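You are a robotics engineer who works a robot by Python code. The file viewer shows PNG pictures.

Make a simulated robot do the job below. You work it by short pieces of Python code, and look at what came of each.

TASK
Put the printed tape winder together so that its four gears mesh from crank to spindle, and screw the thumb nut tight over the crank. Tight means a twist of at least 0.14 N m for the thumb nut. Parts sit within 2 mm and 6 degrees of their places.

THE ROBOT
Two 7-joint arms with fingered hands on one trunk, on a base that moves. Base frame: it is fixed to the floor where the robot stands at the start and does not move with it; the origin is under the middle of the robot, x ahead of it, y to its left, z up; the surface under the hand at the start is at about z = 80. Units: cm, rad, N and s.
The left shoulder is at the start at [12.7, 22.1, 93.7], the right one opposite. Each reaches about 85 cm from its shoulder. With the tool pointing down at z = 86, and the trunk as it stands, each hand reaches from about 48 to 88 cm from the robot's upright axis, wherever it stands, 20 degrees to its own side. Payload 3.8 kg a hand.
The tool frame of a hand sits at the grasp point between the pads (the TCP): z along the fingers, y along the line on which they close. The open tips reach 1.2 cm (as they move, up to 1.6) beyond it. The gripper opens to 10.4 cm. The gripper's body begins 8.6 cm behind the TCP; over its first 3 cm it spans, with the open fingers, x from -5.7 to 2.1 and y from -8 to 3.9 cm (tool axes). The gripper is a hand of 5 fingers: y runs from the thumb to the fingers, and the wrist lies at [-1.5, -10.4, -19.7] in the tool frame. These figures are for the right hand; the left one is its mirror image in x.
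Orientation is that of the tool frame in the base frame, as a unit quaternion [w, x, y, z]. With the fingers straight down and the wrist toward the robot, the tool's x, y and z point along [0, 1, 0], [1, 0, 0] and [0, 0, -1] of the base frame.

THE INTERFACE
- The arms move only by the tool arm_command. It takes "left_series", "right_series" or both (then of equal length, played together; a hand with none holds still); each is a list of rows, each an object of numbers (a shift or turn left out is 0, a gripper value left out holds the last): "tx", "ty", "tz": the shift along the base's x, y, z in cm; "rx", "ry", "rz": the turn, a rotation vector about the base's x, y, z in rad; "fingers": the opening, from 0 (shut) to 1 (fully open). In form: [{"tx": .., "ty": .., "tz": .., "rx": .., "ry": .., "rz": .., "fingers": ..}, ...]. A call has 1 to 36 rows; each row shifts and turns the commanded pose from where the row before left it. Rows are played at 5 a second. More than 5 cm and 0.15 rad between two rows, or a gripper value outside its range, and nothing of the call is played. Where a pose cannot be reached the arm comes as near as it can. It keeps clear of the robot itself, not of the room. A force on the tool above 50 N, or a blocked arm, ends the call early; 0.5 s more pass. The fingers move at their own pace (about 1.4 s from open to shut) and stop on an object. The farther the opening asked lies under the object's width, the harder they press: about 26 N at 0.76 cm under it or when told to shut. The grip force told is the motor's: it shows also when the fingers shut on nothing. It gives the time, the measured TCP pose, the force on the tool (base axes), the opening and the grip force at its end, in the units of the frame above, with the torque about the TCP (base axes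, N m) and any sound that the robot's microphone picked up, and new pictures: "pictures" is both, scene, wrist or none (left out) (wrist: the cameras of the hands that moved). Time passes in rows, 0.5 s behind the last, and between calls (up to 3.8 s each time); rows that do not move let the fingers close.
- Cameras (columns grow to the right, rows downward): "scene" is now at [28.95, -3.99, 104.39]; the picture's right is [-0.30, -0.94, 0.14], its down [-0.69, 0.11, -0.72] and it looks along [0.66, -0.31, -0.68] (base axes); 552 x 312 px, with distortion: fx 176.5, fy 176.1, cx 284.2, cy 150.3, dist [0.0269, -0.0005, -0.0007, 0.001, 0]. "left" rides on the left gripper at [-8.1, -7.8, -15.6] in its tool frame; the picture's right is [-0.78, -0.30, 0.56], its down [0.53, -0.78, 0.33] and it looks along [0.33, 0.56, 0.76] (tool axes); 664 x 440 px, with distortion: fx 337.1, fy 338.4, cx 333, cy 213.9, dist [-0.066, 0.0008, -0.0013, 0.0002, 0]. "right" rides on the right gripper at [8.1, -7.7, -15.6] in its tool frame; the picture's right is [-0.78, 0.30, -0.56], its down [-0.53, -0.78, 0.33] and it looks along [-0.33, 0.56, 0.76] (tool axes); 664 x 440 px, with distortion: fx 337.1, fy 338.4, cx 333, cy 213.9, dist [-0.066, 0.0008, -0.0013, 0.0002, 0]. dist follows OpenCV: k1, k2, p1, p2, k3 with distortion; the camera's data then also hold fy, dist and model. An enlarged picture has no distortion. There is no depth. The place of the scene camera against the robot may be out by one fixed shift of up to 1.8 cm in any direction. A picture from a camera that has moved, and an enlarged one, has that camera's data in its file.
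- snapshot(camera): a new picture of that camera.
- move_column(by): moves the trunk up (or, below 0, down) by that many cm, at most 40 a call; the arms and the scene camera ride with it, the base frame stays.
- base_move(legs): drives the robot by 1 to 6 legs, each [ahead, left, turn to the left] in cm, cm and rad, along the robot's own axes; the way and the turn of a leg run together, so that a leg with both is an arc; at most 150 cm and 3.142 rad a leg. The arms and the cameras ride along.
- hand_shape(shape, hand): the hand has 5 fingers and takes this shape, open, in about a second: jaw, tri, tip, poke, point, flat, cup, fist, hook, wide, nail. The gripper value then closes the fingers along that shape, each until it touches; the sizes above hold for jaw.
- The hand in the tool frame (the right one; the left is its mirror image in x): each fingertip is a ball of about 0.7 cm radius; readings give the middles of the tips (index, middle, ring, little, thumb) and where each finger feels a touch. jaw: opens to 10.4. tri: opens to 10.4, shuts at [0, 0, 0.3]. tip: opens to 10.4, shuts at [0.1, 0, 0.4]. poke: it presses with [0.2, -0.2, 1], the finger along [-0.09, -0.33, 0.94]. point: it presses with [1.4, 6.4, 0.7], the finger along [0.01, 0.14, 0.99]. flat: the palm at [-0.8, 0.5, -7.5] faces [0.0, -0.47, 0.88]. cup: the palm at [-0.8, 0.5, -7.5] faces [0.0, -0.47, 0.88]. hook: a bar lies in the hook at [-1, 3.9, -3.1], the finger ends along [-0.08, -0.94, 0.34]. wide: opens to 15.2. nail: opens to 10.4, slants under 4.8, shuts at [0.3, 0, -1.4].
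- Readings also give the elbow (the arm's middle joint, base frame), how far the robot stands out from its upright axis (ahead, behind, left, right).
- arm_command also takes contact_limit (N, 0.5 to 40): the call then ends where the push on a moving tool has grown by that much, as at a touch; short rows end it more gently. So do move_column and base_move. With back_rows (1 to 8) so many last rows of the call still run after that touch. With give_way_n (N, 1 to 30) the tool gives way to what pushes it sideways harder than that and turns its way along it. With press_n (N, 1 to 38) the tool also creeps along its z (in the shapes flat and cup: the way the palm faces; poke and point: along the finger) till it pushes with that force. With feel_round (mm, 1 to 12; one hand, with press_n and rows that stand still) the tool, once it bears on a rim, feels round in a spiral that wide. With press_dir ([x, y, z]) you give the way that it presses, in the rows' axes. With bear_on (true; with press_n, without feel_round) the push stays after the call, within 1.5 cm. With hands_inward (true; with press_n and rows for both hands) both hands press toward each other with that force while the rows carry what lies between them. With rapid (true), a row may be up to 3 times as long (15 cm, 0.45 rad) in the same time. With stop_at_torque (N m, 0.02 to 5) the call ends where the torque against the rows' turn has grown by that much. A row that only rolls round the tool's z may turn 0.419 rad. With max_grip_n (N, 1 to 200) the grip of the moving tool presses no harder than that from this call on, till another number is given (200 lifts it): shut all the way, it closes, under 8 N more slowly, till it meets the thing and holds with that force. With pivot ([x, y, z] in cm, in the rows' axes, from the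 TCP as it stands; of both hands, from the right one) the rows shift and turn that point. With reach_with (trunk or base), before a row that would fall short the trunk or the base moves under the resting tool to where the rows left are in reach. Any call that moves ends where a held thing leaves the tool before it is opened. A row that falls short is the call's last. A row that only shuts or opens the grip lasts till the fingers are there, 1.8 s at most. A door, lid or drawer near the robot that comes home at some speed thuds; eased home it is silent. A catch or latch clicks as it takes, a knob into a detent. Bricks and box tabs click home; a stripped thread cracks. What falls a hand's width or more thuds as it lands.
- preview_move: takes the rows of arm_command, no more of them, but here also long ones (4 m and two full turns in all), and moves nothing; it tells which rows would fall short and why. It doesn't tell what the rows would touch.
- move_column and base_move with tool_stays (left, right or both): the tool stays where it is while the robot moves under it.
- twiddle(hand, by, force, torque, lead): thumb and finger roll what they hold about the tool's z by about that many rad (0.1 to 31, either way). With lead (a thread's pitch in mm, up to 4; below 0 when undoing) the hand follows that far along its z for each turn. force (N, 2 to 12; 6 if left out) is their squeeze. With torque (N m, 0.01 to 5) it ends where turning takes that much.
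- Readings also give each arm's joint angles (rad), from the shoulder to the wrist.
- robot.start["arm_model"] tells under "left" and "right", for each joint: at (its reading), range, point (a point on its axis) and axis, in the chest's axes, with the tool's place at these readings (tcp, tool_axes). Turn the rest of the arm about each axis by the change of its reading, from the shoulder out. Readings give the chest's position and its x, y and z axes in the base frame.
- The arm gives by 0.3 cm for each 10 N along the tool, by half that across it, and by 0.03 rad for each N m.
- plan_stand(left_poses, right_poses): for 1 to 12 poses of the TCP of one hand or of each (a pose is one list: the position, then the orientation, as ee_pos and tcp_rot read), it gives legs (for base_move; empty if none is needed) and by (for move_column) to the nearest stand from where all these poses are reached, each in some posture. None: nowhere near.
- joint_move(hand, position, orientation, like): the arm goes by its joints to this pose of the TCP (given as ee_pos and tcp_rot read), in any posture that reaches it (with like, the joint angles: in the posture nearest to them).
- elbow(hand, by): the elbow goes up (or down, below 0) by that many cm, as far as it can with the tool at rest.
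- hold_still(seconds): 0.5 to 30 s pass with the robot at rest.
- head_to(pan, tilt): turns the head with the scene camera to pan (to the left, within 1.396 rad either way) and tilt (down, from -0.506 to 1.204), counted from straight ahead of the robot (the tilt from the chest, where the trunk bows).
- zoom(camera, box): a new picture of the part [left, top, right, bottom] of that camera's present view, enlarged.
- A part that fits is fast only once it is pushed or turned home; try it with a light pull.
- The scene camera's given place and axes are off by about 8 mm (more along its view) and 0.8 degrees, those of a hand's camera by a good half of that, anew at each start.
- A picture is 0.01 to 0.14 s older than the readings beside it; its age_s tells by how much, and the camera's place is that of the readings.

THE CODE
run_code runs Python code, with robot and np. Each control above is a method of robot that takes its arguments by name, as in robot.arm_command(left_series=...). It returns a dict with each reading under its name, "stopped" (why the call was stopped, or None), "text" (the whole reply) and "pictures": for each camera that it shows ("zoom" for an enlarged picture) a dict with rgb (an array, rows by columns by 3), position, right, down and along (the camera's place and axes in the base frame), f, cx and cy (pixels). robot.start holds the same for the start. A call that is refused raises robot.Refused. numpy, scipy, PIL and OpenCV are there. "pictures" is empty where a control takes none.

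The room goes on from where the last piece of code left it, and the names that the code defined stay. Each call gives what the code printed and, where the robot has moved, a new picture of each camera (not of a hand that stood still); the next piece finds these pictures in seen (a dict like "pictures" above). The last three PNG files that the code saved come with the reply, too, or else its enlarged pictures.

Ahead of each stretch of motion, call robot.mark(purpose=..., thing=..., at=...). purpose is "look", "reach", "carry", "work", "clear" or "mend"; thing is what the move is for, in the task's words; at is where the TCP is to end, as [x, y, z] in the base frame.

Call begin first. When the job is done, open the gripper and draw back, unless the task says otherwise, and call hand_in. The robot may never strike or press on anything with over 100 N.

Request:
begin()

```text
The code runs in /workdir/runs/start0.
clock: 0.0
left_ee_pos: [55.21, 9.03, 103.33]
left_tcp_rot: [0.0, 0.707, 0.707, 0.0]
left_wrist_force: [-0.8, 0.4, -0.3]
left_ft_torque: [0.0, 0.0, -0.01]
left_gripper_width: 10.4
left_grip_force: 0.0
left_shape: jaw
left_fingertips: [[-0.54, 5.75, 0.3], [1.06, 5.83, 0.42], [2.8, 6.0, 0.01], [4.24, 5.64, -1.92], [-0.03, -5.83, 0.19]]
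left_joint angles: [2.238, 0.524, -0.944, 1.721, 1.253, -2.011, 1.016]
left_elbow: [37.82, 34.78, 101.78]
right_ee_pos: [52.6, -31.28, 105.31]
right_tcp_rot: [-0.001, 0.706, 0.708, 0.0]
right_wrist_force: [1.3, 0.0, -0.2]
right_ft_torque: [-0.01, 0.01, 0.0]
right_gripper_width: 10.37
right_grip_force: 0.1
right_shape: jaw
right_fingertips: [[0.64, 5.82, 0.36], [-1.17, 5.95, 0.38], [-2.8, 5.84, -0.05], [-4.26, 5.69, -1.84], [0.0, -5.86, 0.27]]
right_joint angles: [2.136, 1.038, -0.714, 1.754, -1.763, 2.011, -2.578]
right_elbow: [28.82, -46.49, 98.06]
trunk travel left (down, up): [-5.0, 40.6]
robot x, y, heading: [0.02, 0.27, 0.0]
stands out: [62.8, 31.7, 42.4, 54.0]
chest position: [9.13, -0.15, 95.3]
chest axes: [[0.9097, 0.0, -0.4154], [0.0, 1.0, 0.0001], [0.4154, 0.0, 0.9097]]
head pan, tilt: [-0.339, 0.353]
at 0 s; pictures: scene, right, left
```

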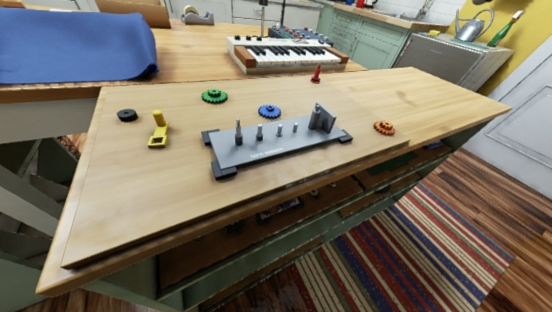

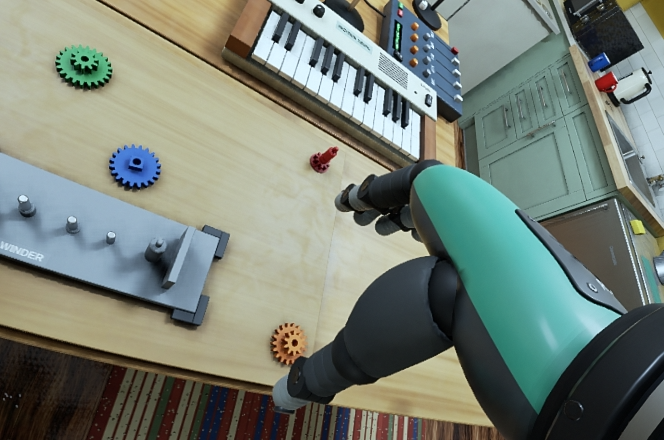

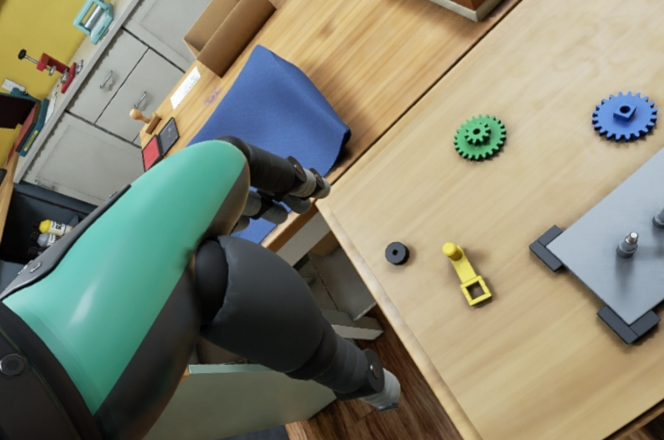

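```python
import numpy as np, cv2, json
from PIL import Image
print(robot.start.keys())
print(robot.start['arm_model'])
for k,v in robot.start['pictures'].items():
    print(k,{a:(b if a!='rgb' else b.shape) for a,b in v.items()})
z1=robot.zoom(camera='scene',box=[190,85,370,190])
print(z1['text'])
z2=robot.zoom(camera='right',box=[0,140,240,330])
z3=robot.zoom(camera='left',box=[370,210,520,320])
for z in (z1,z2,z3):
    print({a:(b if a!='rgb' else b.shape) for a,b in z['pictures']['zoom'].items()})
```

```text
dict_keys(['stopped', 'text', 'clock', 'left_ee_pos', 'left_tcp_rot', 'left_wrist_force', 'left_ft_torque', 'left_gripper_width', 'left_grip_force', 'left_shape', 'left_fingertips', 'left_joint angles', 'left_elbow', 'right_ee_pos', 'right_tcp_rot', 'right_wrist_force', 'right_ft_torque', 'right_gripper_width', 'right_grip_force', 'right_shape', 'right_fingertips', 'right_joint angles', 'right_elbow', 'trunk travel left (down, up)', 'robot x, y, heading', 'stands out', 'chest position', 'chest axes', 'head pan, tilt', 'pictures', 'arm_model'])
{'left': {'at': [2.23664, 0.52342, -0.94475, 1.72142, 1.25332, -2.0101, 1.01526], 'range': [[-1.15192, 2.96706], [-0.40143, 2.56563], [-2.56563, 2.56563], [0.03491, 2.51327], [-2.86234, 2.86234], [-2.00713, 2.00713], [-3.00197, 3.00197]], 'point': [[3.95, 15.21, 0.01], [3.95, 22.11, 0.01], [9.92, 26.49, 4.7], [23.71, 34.64, 17.75], [24.15, 27.72, 26.16], [20.91, 10.57, 40.05], [25.74, 10.57, 37.42]], 'axis': [[0.0, -1.0, 0.0], [-0.618, 0.0, 0.7861], [-0.6809, -0.4999, -0.5353], [0.7311, -0.5075, -0.456], [0.1454, 0.7689, -0.6226], [-0.4051, -0.5278, -0.7465], [-0.8788, -0.0004, 0.4772]], 'slides': [False, False, False, False, False, False, False], 'tcp': [38.59, 9.08, 26.43], 'tool_axes': [[-0.0006, 1.0, -0.0002], [0.91,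 0.0007, 0.4146], [0.4146, 0.0, -0.91]]}, 'right': {'at': [2.13628, 1.0376, -0.71314, 1.75318, -1.76313, 2.00992, -2.57872], 'range': [[-1.15192, 2.96706], [-0.40143, 2.56563], [-2.56563, 2.56563], [0.03491, 2.51327], [-2.86234, 2.86234], [-2.00713, 2.00713], [-3.00197, 3.00197]], 'point': [[3.95, -15.2, 0.01], [3.95, -22.11, 0.01], [7.71, -29.65, 2.4], [16.69, -46.27, 10.75], [17.88, -43.53, 21.24], [17.68, -32.75, 40.76], [22.52, -32.75, 38.14]], 'axis': [[0.0, -1.0, 0.0], [0.5362, -0.0001, -0.8441], [0.429, -0.8612, 0.2725], [-0.9006, -0.3844, 0.203], [-0.0089, 0.4833, 0.8754], [-0.2544, 0.8456, -0.4694], [0.8791, -0.0001, -0.4766]], 'slides': [False, False, False, False, False, False, False], 'tcp': [35.37, -31.25, 27.16], 'tool_axes': [[0.0, 1.0, -0.0003], [0.9097, 0.0001, 0.4152], [0.4152, -0.0003, -0.9097]]}}
scene {'position': array([ 28.95,  -3.99, 104.39]), 'right': array([-0.3019, -0.9433,  0.1378]), 'down': array([-0.6865,  0.1148, -0.718 ]), 'along': array([ 0.6615, -0.3113, -0.6823]), 'f': 176.5, 'cx': 284.2, 'cy': 150.3, 'fy': 176.1, 'dist': array([ 0.0269, -0.0005, -0.0007,  0.001 ,  0.    ]), 'model': 'radial', 'age_s': 0.076, 'rgb': (312, 552, 3)}
right {'position': array([ 44.79, -23.04, 120.88]), 'right': array([ 0.2954, -0.7757,  0.5576]), 'down': array([-0.7781, -0.5341, -0.3307]), 'along': array([ 0.5544, -0.3362, -0.7614]), 'f': 337.1, 'cx': 333.0, 'cy': 213.9, 'fy': 338.4, 'dist': array([-0.066 ,  0.0008, -0.0013,  0.0002,  0.    ]), 'model': 'radial', 'age_s': 0.093, 'rgb': (440, 664, 3)}
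left {'position': array([ 47.46,   0.81, 118.84]), 'right': array([-0.2952, -0.7778, -0.5549]), 'down': array([-0.7776,  0.533 , -0.3335]), 'along': array([ 0.5552,  0.333 , -0.7621]), 'f': 337.1, 'cx': 333.0, 'cy': 213.9, 'fy': 338.4, 'dist': array([-0.066 ,  0.0008, -0.0013,  0.0002,  0.    ]), 'model': 'radial', 'age_s': 0.079, 'rgb': (440, 664, 3)}
3.00 times; it has an f, cx and cy of its own
{'position': array([ 28.95,  -3.99, 104.39]), 'right': array([-0.3019, -0.9433,  0.1378]), 'down': array([-0.6865,  0.1148, -0.718 ]), 'along': array([ 0.6615, -0.3113, -0.6823]), 'f': 528.9, 'cx': 288.7, 'cy': 195.3, 'age_s': 0.076, 'rgb': (315, 552, 3)}
{'position': array([ 44.79, -23.04, 120.88]), 'right': array([ 0.2954, -0.7757,  0.5576]), 'down': array([-0.7781, -0.5341, -0.3307]), 'along': array([ 0.5544, -0.3362, -0.7614]), 'f': 719.1, 'cx': 820.6, 'cy': 169.0, 'age_s': 0.093, 'rgb': (441, 664, 3)}
{'position': array([ 47.46,   0.81, 118.84]), 'right': array([-0.2952, -0.7778, -0.5549]), 'down': array([-0.7776,  0.533 , -0.3335]), 'along': array([ 0.5552,  0.333 , -0.7621]), 'f': 1316.3, 'cx': -116.1, 'cy': 14.9, 'age_s': 0.079, 'rgb': (441, 664, 3)}
at 0 s; pictures: 002_zoom.png, 003_zoom.png, 004_zoom.png
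```

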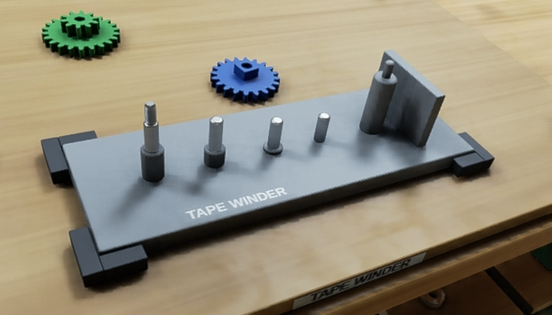

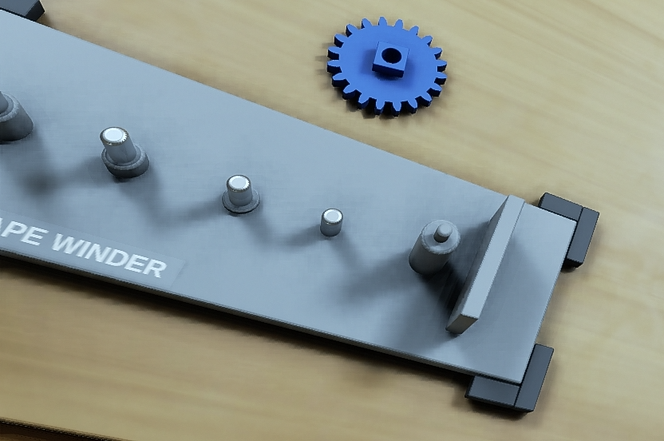

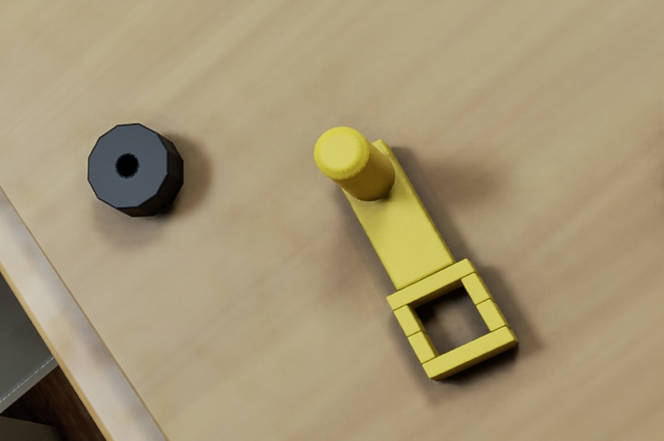

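```python
Z={}
def zoom(name,cam,box):
    r=robot.zoom(camera=cam,box=box)
    p=r['pictures']['zoom']; Z[name]=p
    Image.fromarray(p['rgb']).save(f'/workdir/runs/start0/{name}.png')
    return p
Z['z1']=z1['pictures']['zoom'];Z['z2']=z2['pictures']['zoom'];Z['z3']=z3['pictures']['zoom']
zoom('r_or','right',[240,310,340,376])
zoom('r_red','right',[270,126,370,192])
zoom('r_gr','right',[35,35,135,101])
```

```text
at 0 s; pictures: r_or.png, r_red.png, r_gr.png
```

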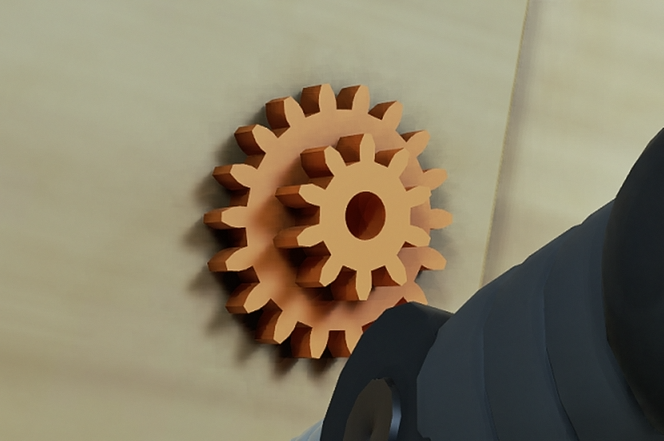

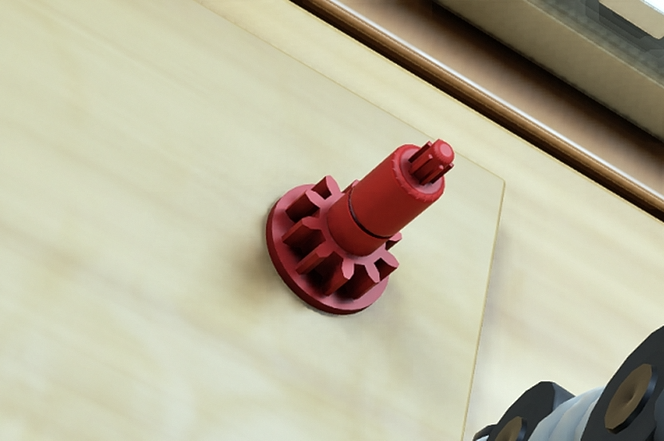

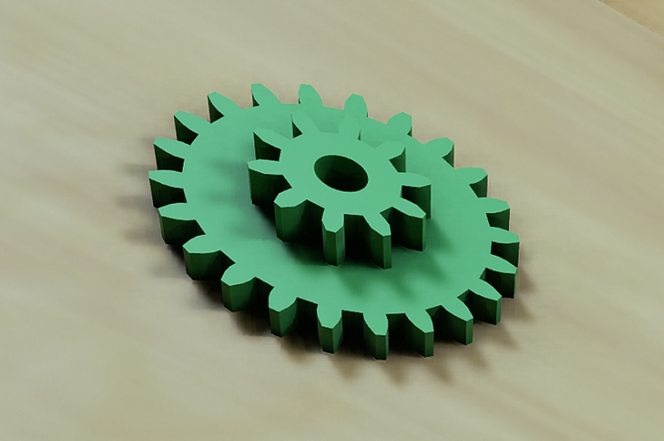

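```python
zoom('s_posts','scene',[222,105,312,156])
zoom('s_red','scene',[280,52,360,98])
zoom('s_or','scene',[345,105,425,150])
```

```text
at 0 s; pictures: s_posts.png, s_red.png, s_or.png
```

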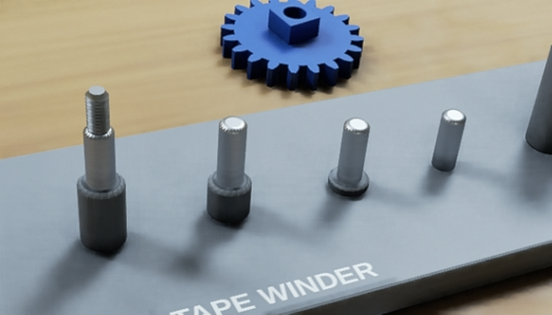

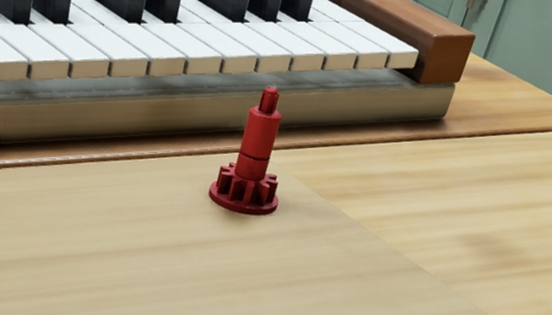

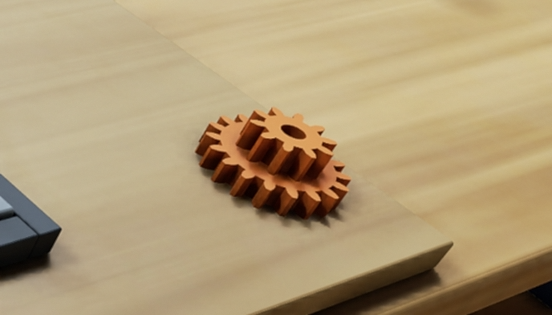

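```python
zoom('l_gr','left',[430,104,530,170])
zoom('l_bl','left',[564,84,664,150])
zoom('l_post','left',[564,195,664,275])
```

```text
at 0 s; pictures: l_gr.png, l_bl.png, l_post.png
```

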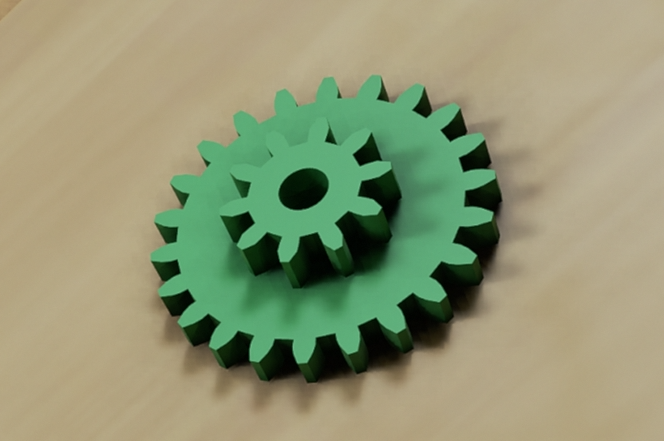

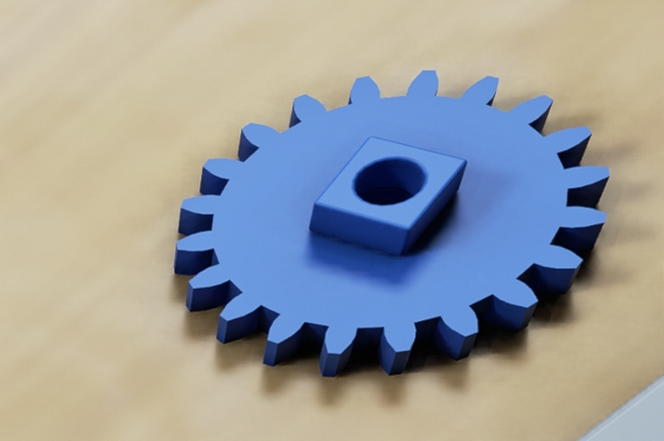

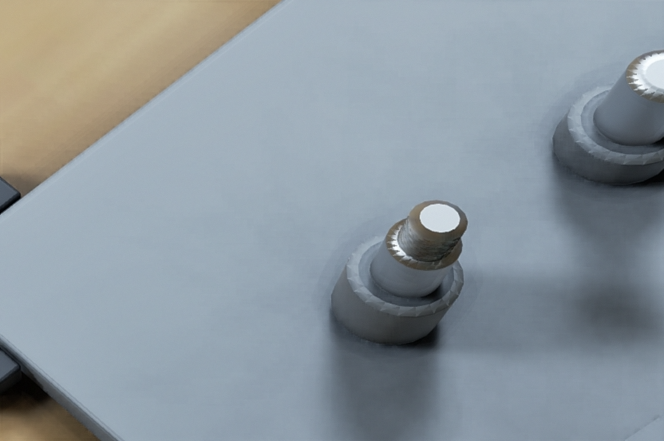

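```python
from scipy.spatial.transform import Rotation as Rot
from scipy.optimize import least_squares
np.set_printoptions(precision=3,suppress=True,linewidth=160)
def Rc(p): 
    M=np.array([p['right'],p['down'],p['along']]).T
    U,S,Vt=np.linalg.svd(M); return U@Vt
def ray(p,u,v):
    if 'dist' in p:
        K=np.array([[p['f'],0,p['cx']],[0,p['fy'],p['cy']],[0,0,1]])
        x,y=cv2.undistortPoints(np.array([[[u,v]]],float),K,np.array(p['dist']))[0,0]
    else: x,y=(u-p['cx'])/p['f'],(v-p['cy'])/p['f']
    d=Rc(p)@np.array([x,y,1.]); return np.array(p['position'],float),d/np.linalg.norm(d)
def proj(p,X):
    X=np.atleast_2d(X); c=(X-p['position'])@Rc(p)
    x,y=c[:,0]/c[:,2],c[:,1]/c[:,2]
    if 'dist' in p:
        k1,k2,p1,p2,k3=p['dist']; r2=x*x+y*y; s=1+k1*r2+k2*r2*r2+k3*r2**3
        x,y=x*s+2*p1*x*y+p2*(r2+2*x*x), y*s+p1*(r2+2*y*y)+2*p2*x*y
        return np.c_[p['f']*x+p['cx'],p['fy']*y+p['cy']]
    return np.c_[p['f']*x+p['cx'],p['f']*y+p['cy']]
def onz(p,u,v,z):
    o,d=ray(p,u,v); return o+d*(z-o[2])/d[2]
def tri(obs):
    A=np.zeros((3,3));b=np.zeros(3);rs=[]
    for n,u,v in obs:
        o,d=ray(Z[n],u,v);M=np.eye(3)-np.outer(d,d);A+=M;b+=M@o;rs.append((o,M))
    X=np.linalg.solve(A,b); return X,[round(float(np.linalg.norm(M@(X-o))),2) for o,M in rs]
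print('P1',tri([('s_posts',96.5,90),('l_post',439.5,217.5)]))
print('P2',tri([('s_posts',233,123),('z2',115,135),('l_post',661,73)]))
print('P3',tri([('s_posts',356,124),('z2',238.5,183)]))
print('P4',tri([('s_posts',453,115),('z2',332,216)]))
print('green',tri([('r_gr',341,173),('l_gr',303,188.5)]))
print('green',tri([('r_gr',341,173),('l_gr',303,188.5),('z1',80,18)]))
print('blue',tri([('z2',392,56),('l_bl',390,181)]))
print('blue',tri([('z2',392,56),('l_bl',390,181),('s_posts',294,12)]))
print('or',tri([('r_or',365.5,215.5),('s_or',293,131.5)]))
print('red',tri([('r_red',444,150),('s_red',272,89)]))
zoom('r_p12','right',[0,175,100,241])
zoom('r_p34','right',[80,205,180,271])
zoom('r_bl','right',[85,133,185,199])
```

```text
P1 (array([52.522, -6.977, 88.395]), [0.74, 0.74])
P2 (array([ 53.183, -10.796,  86.369]), [0.79, 0.39, 0.69])
P3 (array([ 53.884, -14.393,  85.093]), [0.46, 0.46])
P4 (array([ 54.488, -17.85 ,  84.739]), [0.42, 0.42])
green (array([70.23 , -4.237, 84.154]), [0.5, 0.5])
green (array([70.415, -3.802, 83.943]), [0.61, 0.66, 0.74])
blue (array([ 62.864, -15.642,  84.339]), [0.47, 0.47])
blue (array([ 63.17 , -15.312,  83.766]), [0.53, 0.72, 0.75])
or (array([ 53.524, -40.639,  83.639]), [0.17, 0.17])
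red (array([ 79.599, -34.498,  87.315]), [0.4, 0.4])
at 0 s; pictures: r_p12.png, r_p34.png, r_bl.png
```

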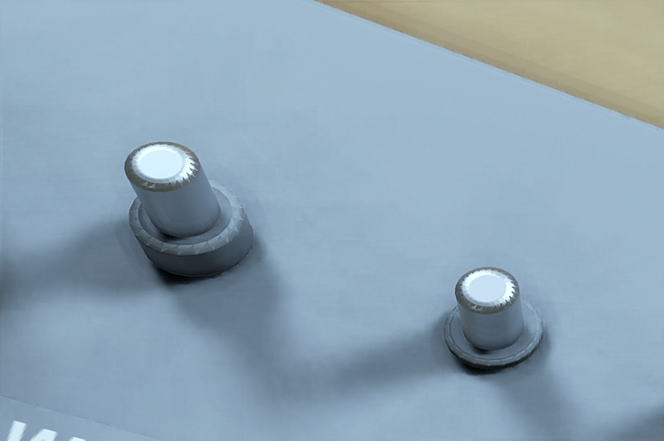

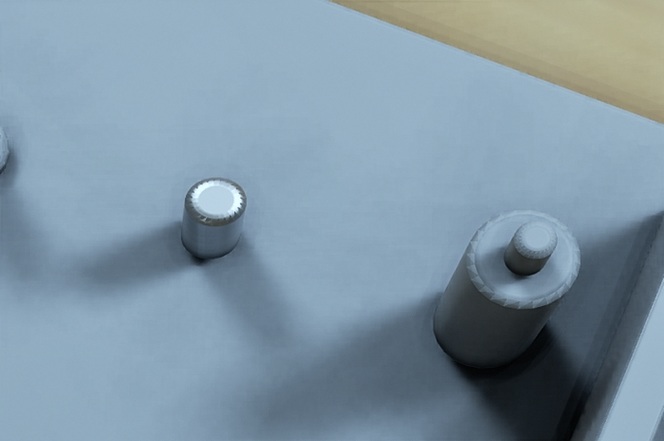

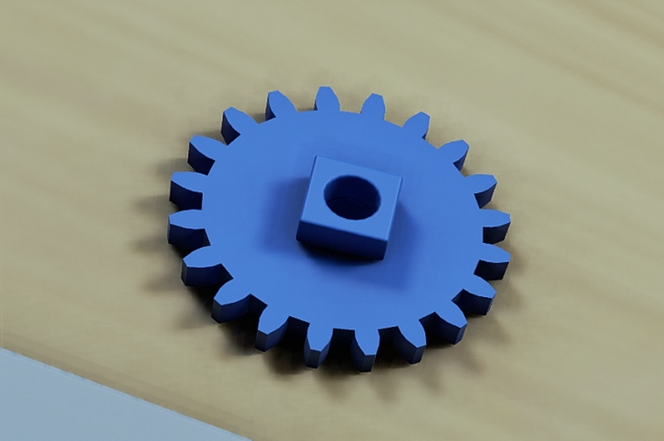

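```python
zoom('r_corner','right',[150,215,260,335])
zoom('s_cornerR','scene',[295,95,365,150])
zoom('s_cornerL','scene',[190,120,260,190])
```

```text
at 0 s; pictures: r_corner.png, s_cornerR.png, s_cornerL.png
```

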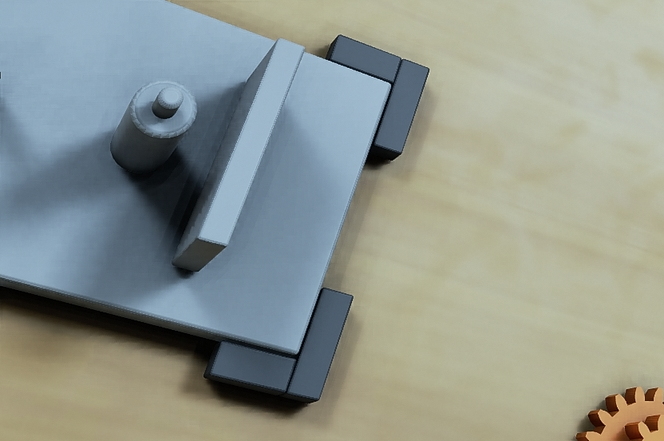

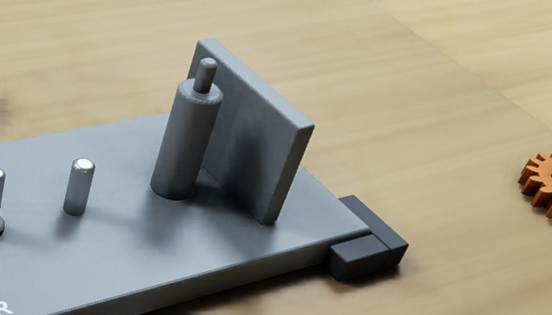

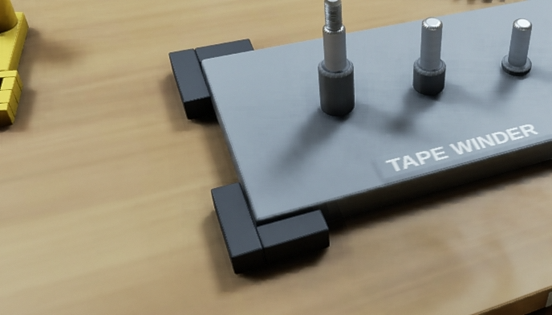

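```python
zoom('l_corner','left',[520,215,664,350])
zoom('s_crank','scene',[105,100,185,155])
zoom('s_gears','scene',[195,80,290,125])
```

```text
at 0 s; pictures: l_corner.png, s_crank.png, s_gears.png
```

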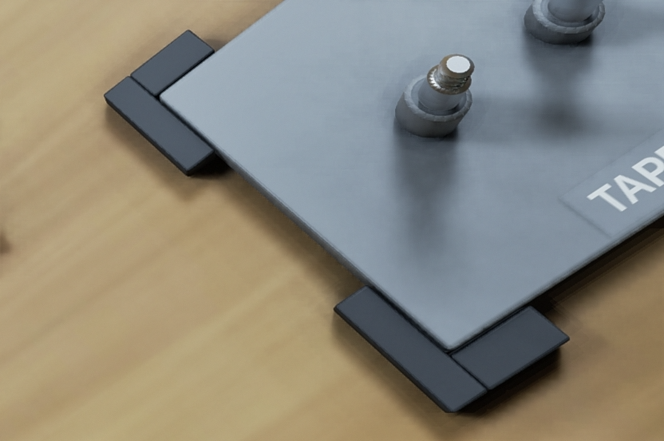

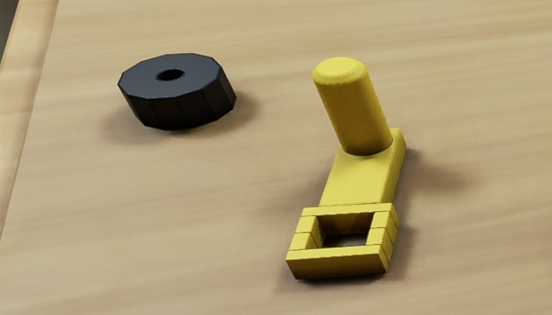

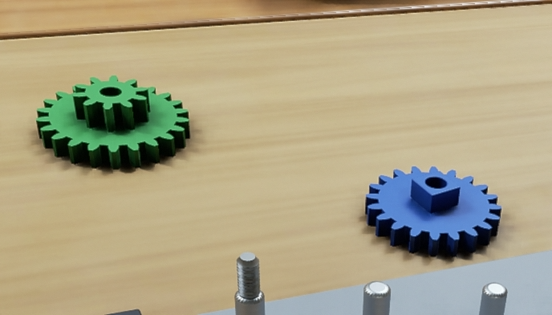

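```python
zoom('r_tips','right',[320,160,440,245])
zoom('r_thumb','right',[245,340,365,425])
zoom('l_crank','left',[420,238,520,310])
```

```text
at 0 s; pictures: r_tips.png, r_thumb.png, l_crank.png
```

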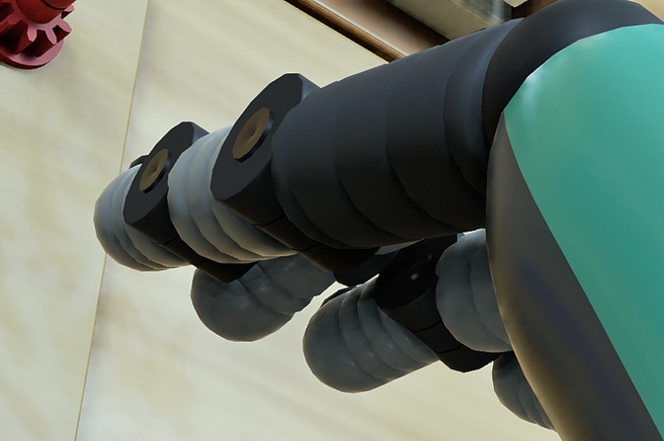

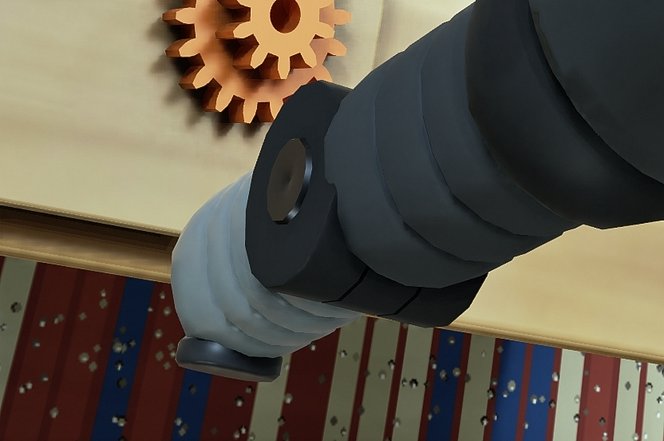

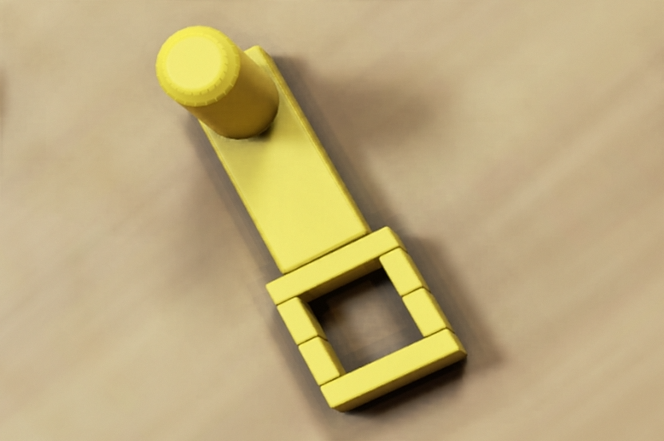

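```python
def q2R(q): return Rot.from_quat([q[1],q[2],q[3],q[0]]).as_matrix()
def R2q(R):
    q=Rot.from_matrix(R).as_quat(); return [q[3],q[0],q[1],q[2]]
S0=robot.start
for h in ('right','left'):
    R=q2R(S0[h+'_tcp_rot']);p=np.array(S0[h+'_ee_pos']);c=S0['pictures'][h]
    print(h,R.T@(c['position']-p),(R.T@Rc(c)).T)
R=q2R(S0['right_tcp_rot']);p=np.array(S0['right_ee_pos'])
tips=np.array(S0['right_fingertips'])@R.T+p
print(proj(Z['r_tips'],tips),proj(Z['r_thumb'],tips))
cam_of=lambda n: {'z1':'s','z2':'r','z3':'l'}.get(n,n[0])
OBS={
'A':[('l_corner',105,95),('s_cornerL',169,53)],
'B':[('l_corner',189,29.5),('s_cornerL',249,39)],
'C':[('l_corner',186,173),('s_cornerL',182,99)],
'D':[('l_corner',334,308),('s_cornerL',211,188)],
'E':[('l_corner',450,412),('s_cornerL',231,258)],
'F':[('l_corner',569,338),('s_cornerL',329,230)],
'G':[('l_corner',530,306),('s_cornerL',321,210)],
'H':[('l_corner',366,286),('s_cornerL',239,182)],
'I':[('r_corner',279,39),('s_cornerR',198,41)],
'J':[('r_corner',304,47),('s_cornerR',215,38)],
'K':[('r_corner',197,238),('s_cornerR',298,128)],
'L':[('r_corner',227,245),('s_cornerR',314,125.5)],
'M':[('r_corner',319,400),('s_cornerR',409,245)],
'N':[('r_corner',353,295.5),('s_cornerR',354,195)],
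'O':[('r_corner',210,374),('s_cornerR',346,263)],
'pin':[('r_corner',170,97),('s_cornerR',208,61.5)],
'hand':[('l_crank',194,63),('s_crank',339,67)],
'c1':[('l_crank',332,407),('s_crank',285,261)],
'c2':[('l_crank',466,352),('s_crank',380,254)],
'c3':[('l_crank',387,226),('s_crank',392,202)],
'c4':[('l_crank',265,285),('s_crank',303,208)],
'nut':[('z3',126.5,165),('s_crank',169,74)],
'green':[('r_gr',341,173),('l_gr',303,188.5),('s_gears',110.5,91.5)],
'blue':[('r_bl',352.5,197),('l_bl',390,181),('s_gears',436,182.5)],
'P1':[('s_posts',96.5,90),('l_post',439.5,217.5)],
'P2':[('s_posts',233,123),('r_p12',159.5,162),('l_post',661,73)],
'P3':[('s_posts',356,124),('r_p12',487.5,286.5)],
'P4':[('s_posts',453,115),('r_p34',215,198.5)],
'or':[('r_or',365.5,215.5),('s_or',293,131.5)],
'red':[('r_red',444,150),('s_red',272,89)],
'bcorner':[('r_red',505,180),('s_red',238,158)],
}
OBS.pop('bcorner')
names=list(OBS)
def adj(p,d):
    q=dict(p);M=Rot.from_rotvec(d[3:]).as_matrix()@Rc(p)
    q['position']=np.array(p['position'])+d[:3];q['right'],q['down'],q['along']=M.T;return q
groups=[list('ABCDEFGHMNO'),list('IJKL'),['c1','c2','c3','c4'],['green','or']]
def res(x,verbose=False):
    d={'s':x[0:6],'r':x[6:12],'l':x[12:18]};P=dict(zip(names,x[18:].reshape(-1,3)));r=[]
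    for n in names:
        for im,u,v in OBS[n]:
            e=proj(adj(Z[im],d[cam_of(im)]),P[n])[0]-[u,v];r+=list(e/1.2)
            if verbose and np.abs(e).max()>1.5: print(n,im,e)
    for g in groups:
        zz=np.array([P[n][2] for n in g]);r+=list((zz-zz.mean())/0.02)
    r+=list(d['s'][:3]/1.0)+list(d['s'][3:]/0.009)
    for c in 'rl': r+=list(d[c][:3]/0.3)+list(d[c][3:]/0.005)
    return np.array(r)
x0=np.r_[np.zeros(18),np.concatenate([tri(OBS[n])[0] for n in names])]
sol=least_squares(res,x0,loss='soft_l1');x=sol.x;res(x,True)
print(x[:18].reshape(3,6))
P=dict(zip(names,x[18:].reshape(-1,3)))
for n in names: print(n,P[n])
D0={'s':x[0:6],'r':x[6:12],'l':x[12:18]}
print([np.linalg.norm((P[a]-P[b])[:2]) for a,b in (('P1','P2'),('P2','P3'),('P3','P4'))])
```

```text
right [  8.284  -7.809 -15.547] [[-0.776  0.292 -0.559]
 [-0.532 -0.779  0.331]
 [-0.339  0.554  0.76 ]]
left [ -8.22  -7.75 -15.51] [[-0.778 -0.295  0.555]
 [ 0.533 -0.778  0.334]
 [ 0.333  0.555  0.762]]
[[ 167.083  178.544]
 [ 273.165  247.501]
 [ 382.738  308.795]
 [ 559.484  333.748]
 [-114.844 1167.626]] [[ 548.202 -710.95 ]
 [ 647.937 -646.12 ]
 [ 750.952 -588.494]
 [ 917.122 -565.034]
 [ 283.147  218.944]]
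C s_cornerL [0.521 3.611]
hand s_crank [-1.521  0.409]
[[ 0.545 -1.27   0.138 -0.002  0.005  0.006]
 [ 0.036  0.007  0.417  0.    -0.004  0.001]
 [-0.082  0.065 -0.49   0.002  0.005 -0.004]]
A [56.58  -1.468 83.477]
B [57.151 -4.455 83.475]
C [53.58  -1.943 83.481]
D [49.065 -2.809 83.478]
E [46.089 -3.361 83.471]
F [46.645 -6.391 83.471]
G [47.523 -6.237 83.474]
H [49.232 -3.72  83.476]
I [ 58.188 -23.665  87.74 ]
J [ 58.332 -24.351  87.746]
K [ 52.563 -24.69   87.744]
L [ 52.725 -25.397  87.737]
M [ 51.043 -30.138  83.473]
N [ 54.03  -29.573  83.476]
O [ 50.484 -27.136  83.471]
pin [ 55.044 -22.262  88.804]
hand [59.434  4.784 86.   ]
c1 [54.283  6.013 83.323]
c2 [54.152  3.775 83.331]
c3 [56.417  3.779 83.329]
c4 [56.47   5.971 83.326]
nut [63.039 10.478 83.755]
green [70.078 -4.129 84.283]
blue [ 62.879 -15.472  84.148]
P1 [52.24  -7.391 88.683]
P2 [ 52.982 -10.973  86.873]
P3 [ 53.716 -14.836  85.968]
P4 [ 54.316 -18.206  85.59 ]
or [ 53.571 -40.637  84.289]
red [ 79.755 -34.81   87.594]
[np.float64(3.6578722237984427), np.float64(3.932395809605227), np.float64(3.423216392162095)]
at 0 s; pictures: none, as the robot has not moved
```

```python
zoom('l_tips','left',[225,155,345,240])
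zoom('l_thumb','left',[310,340,430,425])
def overlay_tips(name,S,h,d=None):
    p=Z[name] if d is None else adj(Z[name],d)
    im=Z[name]['rgb'].copy()
    R=q2R(S[h+'_tcp_rot']);pp=np.array(S[h+'_ee_pos'])
    tips=np.array(S[h+'_fingertips'])@R.T+pp
    for t in tips:
        uv=proj(p,t)[0];r=0.7*p['f']/((t-p['position'])@p['along'])
        cv2.circle(im,(int(uv[0]),int(uv[1])),int(r),(255,0,0),1);cv2.circle(im,(int(uv[0]),int(uv[1])),2,(255,0,0),-1)
    return im
a=np.vstack([np.hstack([overlay_tips('r_tips',S0,'right'),overlay_tips('r_thumb',S0,'right')]),np.hstack([overlay_tips('l_tips',S0,'left'),overlay_tips('l_thumb',S0,'left')])])
Image.fromarray(a).save('ov.png')
```

```text
at 0 s; pictures: l_tips.png, l_thumb.png, ov.png
```

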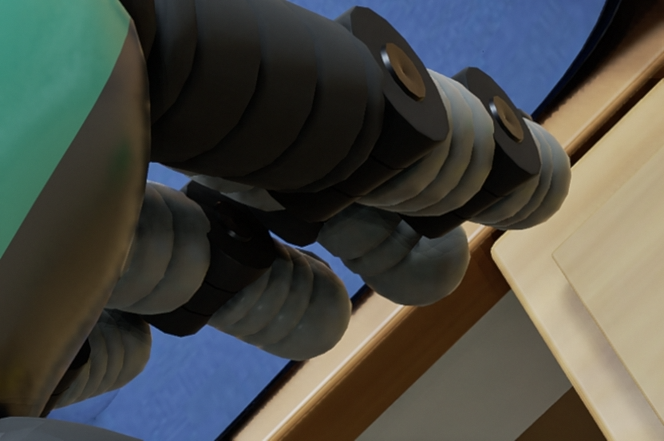

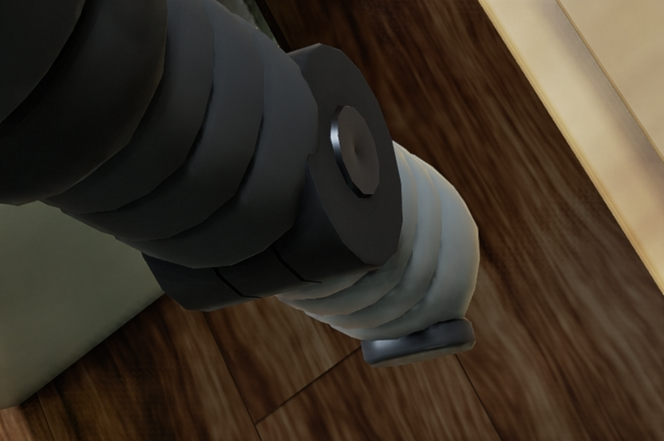

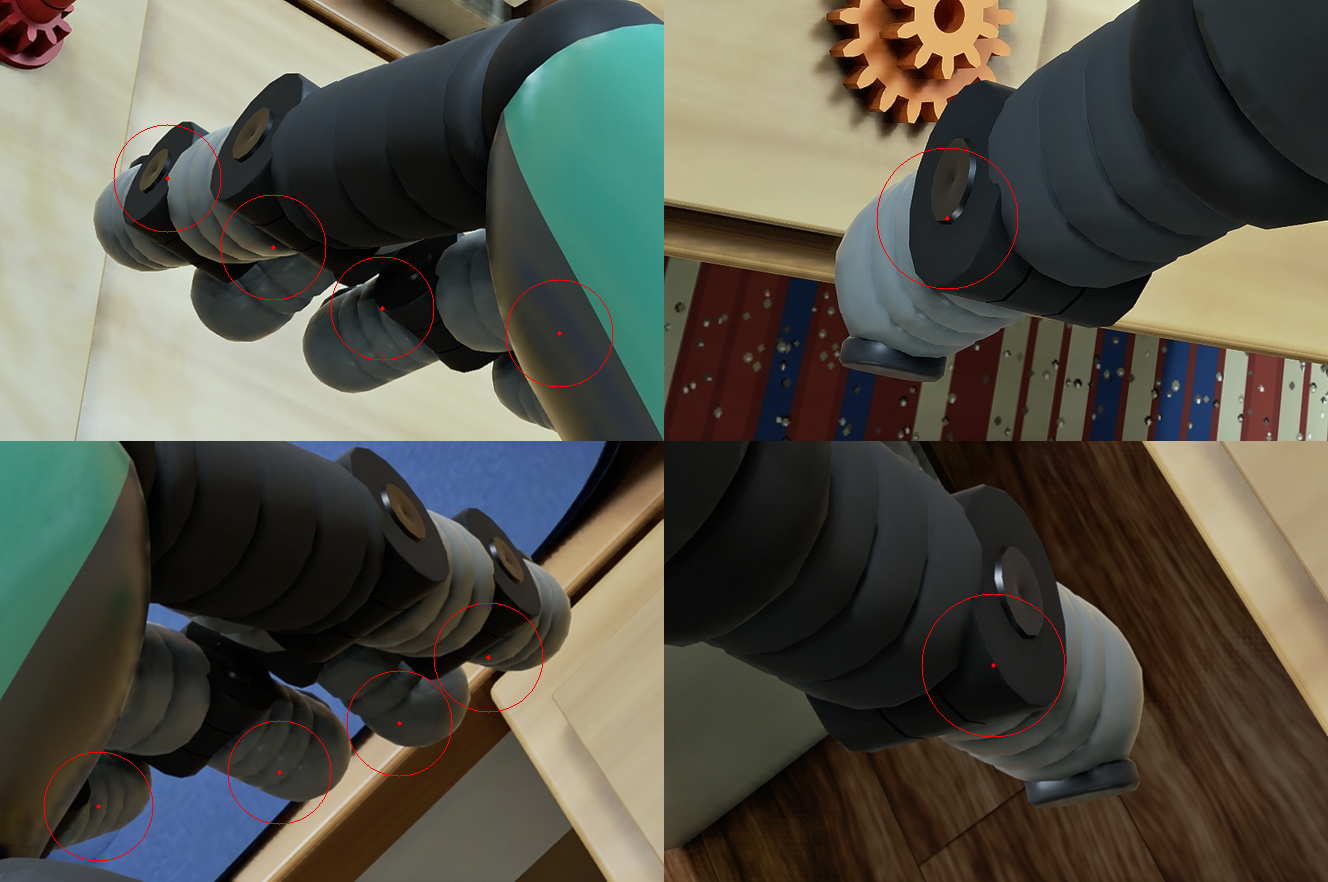

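```python
# tool poses derived from the camera data (camera place is fixed in the tool frame)
TOOL={}
for h in ('right','left'):
    TOOL[h[0]]=(q2R(S0[h+'_tcp_rot']),np.array(S0[h+'_ee_pos']))
def t2w(c,X):
    R,p=TOOL[c];X=np.array(X,float)*([1,1,1] if c=='r' else [-1,1,1]);return R@X+p
FOBS={ # name: prior (right tool frame), sigma, observations
'idx':([0.6,5.85,0.33],0.3,[('r_tips',144,219),('l_tips',520,178)],4),
'mid':([-1.1,5.9,0.4],0.3,[('r_tips',240,292),('l_tips',419,257)],3),
'ring':([-2.8,5.95,0.0],0.3,[('r_tips',352,343),('l_tips',303,311)],3),
'thumb':([0,-5.9,0.22],0.3,[('r_thumb',240,270),('l_thumb',410,268)],6),
'pinI1':([1.4,6.2,-1.7],2,[('r_tips',153,170),('l_tips',506,118)],2),
'pinI2':([1.5,5.5,-4.2],2,[('r_tips',251,133),('l_tips',403,71)],2),
'pinT':([1.0,-5.5,-2.5],2,[('r_thumb',288,181),('l_thumb',357,151)],2),
}
fn=list(FOBS)
def res2(x,verbose=False):
    n0=18+3*len(names)
    d={'s':x[0:6],'r':x[6:12],'l':x[12:18]};P=dict(zip(names,x[18:n0].reshape(-1,3)));F=dict(zip(fn,x[n0:].reshape(-1,3)));r=[]
    for n in names:
        for im,u,v in OBS[n]:
            e=proj(adj(Z[im],d[cam_of(im)]),P[n])[0]-[u,v];r+=list(e/1.2)
            if verbose and np.abs(e).max()>1.5: print(n,im,e)
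    for n in fn:
        pr,sg,ob,spx=FOBS[n];r+=list((F[n]-pr)/sg)
        for im,u,v in ob:
            e=proj(adj(Z[im],d[im[0]]),t2w(im[0],F[n]))[0]-[u,v];r+=list(e/(spx+2))
            if verbose: print(n,im,e,F[n])
    for g in groups:
        zz=np.array([P[n][2] for n in g]);r+=list((zz-zz.mean())/0.02)
    r+=list(d['s'][:3]/1.2)+list(d['s'][3:]/0.012)
    for c in 'rl': r+=list(d[c][:3]/0.5)+list(d[c][3:]/0.007)
    return np.array(r)
x0=np.r_[x,np.concatenate([FOBS[n][0] for n in fn])]
sol=least_squares(res2,x0,loss='soft_l1');x2=sol.x;res2(x2,True)
print(x2[:18].reshape(3,6))
P=dict(zip(names,x2[18:18+3*len(names)].reshape(-1,3)))
for n in names: print(n,P[n])
D0={'s':x2[0:6],'r':x2[6:12],'l':x2[12:18]}
print([np.linalg.norm((P[a]-P[b])[:2]) for a,b in (('P1','P2'),('P2','P3'),('P3','P4'))])
def rectify(p,c,z,half=3.5,n=560):
    # top view: up = +x, right = -y
    g=(np.arange(n)-n/2+.5)/n*2*half
    X=np.stack([c[0]-g[:,None]+0*g[None,:],c[1]-g[None,:]+0*g[:,None],np.full((n,n),z)],-1).reshape(-1,3)
    uv=proj(p,X).astype(np.float32).reshape(n,n,2)
    return cv2.remap(p['rgb'],uv[...,0],uv[...,1],cv2.INTER_CUBIC)
A=lambda n: adj(Z[n],D0[cam_of(n)])
ims=[rectify(A('r_gr'),P['green'],P['green'][2]),rectify(A('l_gr'),P['green'],P['green'][2]),rectify(A('r_or'),P['or'],P['or'][2]),rectify(A('r_bl'),P['blue'],P['blue'][2])]
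Image.fromarray(np.vstack([np.hstack(ims[:2]),np.hstack(ims[2:])])).save('ov.png')
```

```text
C s_cornerL [0.518 3.602]
idx r_tips [-1.674  0.109] [0.57  5.863 0.304]
idx l_tips [-1.358 -0.075] [0.57  5.863 0.304]
mid r_tips [-1.51 -0.37] [-1.165  5.87   0.383]
mid l_tips [-1.229  0.181] [-1.165  5.87   0.383]
ring r_tips [-2.28  -1.106] [-2.814  5.948 -0.021]
ring l_tips [-2.027  1.06 ] [-2.814  5.948 -0.021]
thumb r_thumb [-1.005  9.435] [ 0.035 -6.076  0.254]
thumb l_thumb [ -1.655 -10.673] [ 0.035 -6.076  0.254]
pinI1 r_tips [ 0.977 -0.651] [ 1.473  5.161 -1.438]
pinI1 l_tips [0.901 0.568] [ 1.473  5.161 -1.438]
pinI2 r_tips [ 0.627 -0.325] [ 1.586  4.459 -3.653]
pinI2 l_tips [0.562 0.264] [ 1.586  4.459 -3.653]
pinT r_thumb [0.836 0.35 ] [ 0.941 -5.408 -1.828]
pinT l_thumb [ 0.756 -0.337] [ 0.941 -5.408 -1.828]
[[ 0.401 -0.66  -0.211 -0.002  0.006  0.004]
 [ 0.279  0.085  0.554 -0.001 -0.005 -0.001]
 [ 0.331  0.782 -0.432  0.004  0.005 -0.006]]
A [57.254 -0.79  82.48 ]
B [57.835 -3.868 82.478]
C [54.162 -1.273 82.485]
D [49.51  -2.157 82.481]
E [46.444 -2.72  82.475]
F [47.011 -5.841 82.474]
G [47.916 -5.685 82.477]
H [49.68  -3.095 82.479]
I [ 58.86  -23.654  86.876]
J [ 59.007 -24.361  86.881]
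K [ 53.064 -24.699  86.88 ]
L [ 53.229 -25.428  86.873]
M [ 51.491 -30.311  82.476]
N [ 54.57  -29.736  82.48 ]
O [ 50.921 -27.217  82.475]
pin [ 55.623 -22.202  87.973]
hand [60.209  5.643 85.077]
c1 [54.904  6.923 82.32 ]
c2 [54.764  4.617 82.328]
c3 [57.098  4.617 82.325]
c4 [57.157  6.875 82.323]
nut [63.939 11.509 82.759]
green [71.15  -3.555 83.309]
blue [ 63.714 -15.224  83.162]
P1 [52.772 -6.887 87.845]
P2 [ 53.525 -10.572  85.98 ]
P3 [ 54.269 -14.554  85.053]
P4 [ 54.882 -18.026  84.662]
or [ 54.077 -41.137  83.315]
red [ 81.112 -35.2    86.695]
[np.float64(3.7611656469062322), np.float64(4.051168126932326), np.float64(3.525468202877161)]
at 0 s; pictures: ov.png
```

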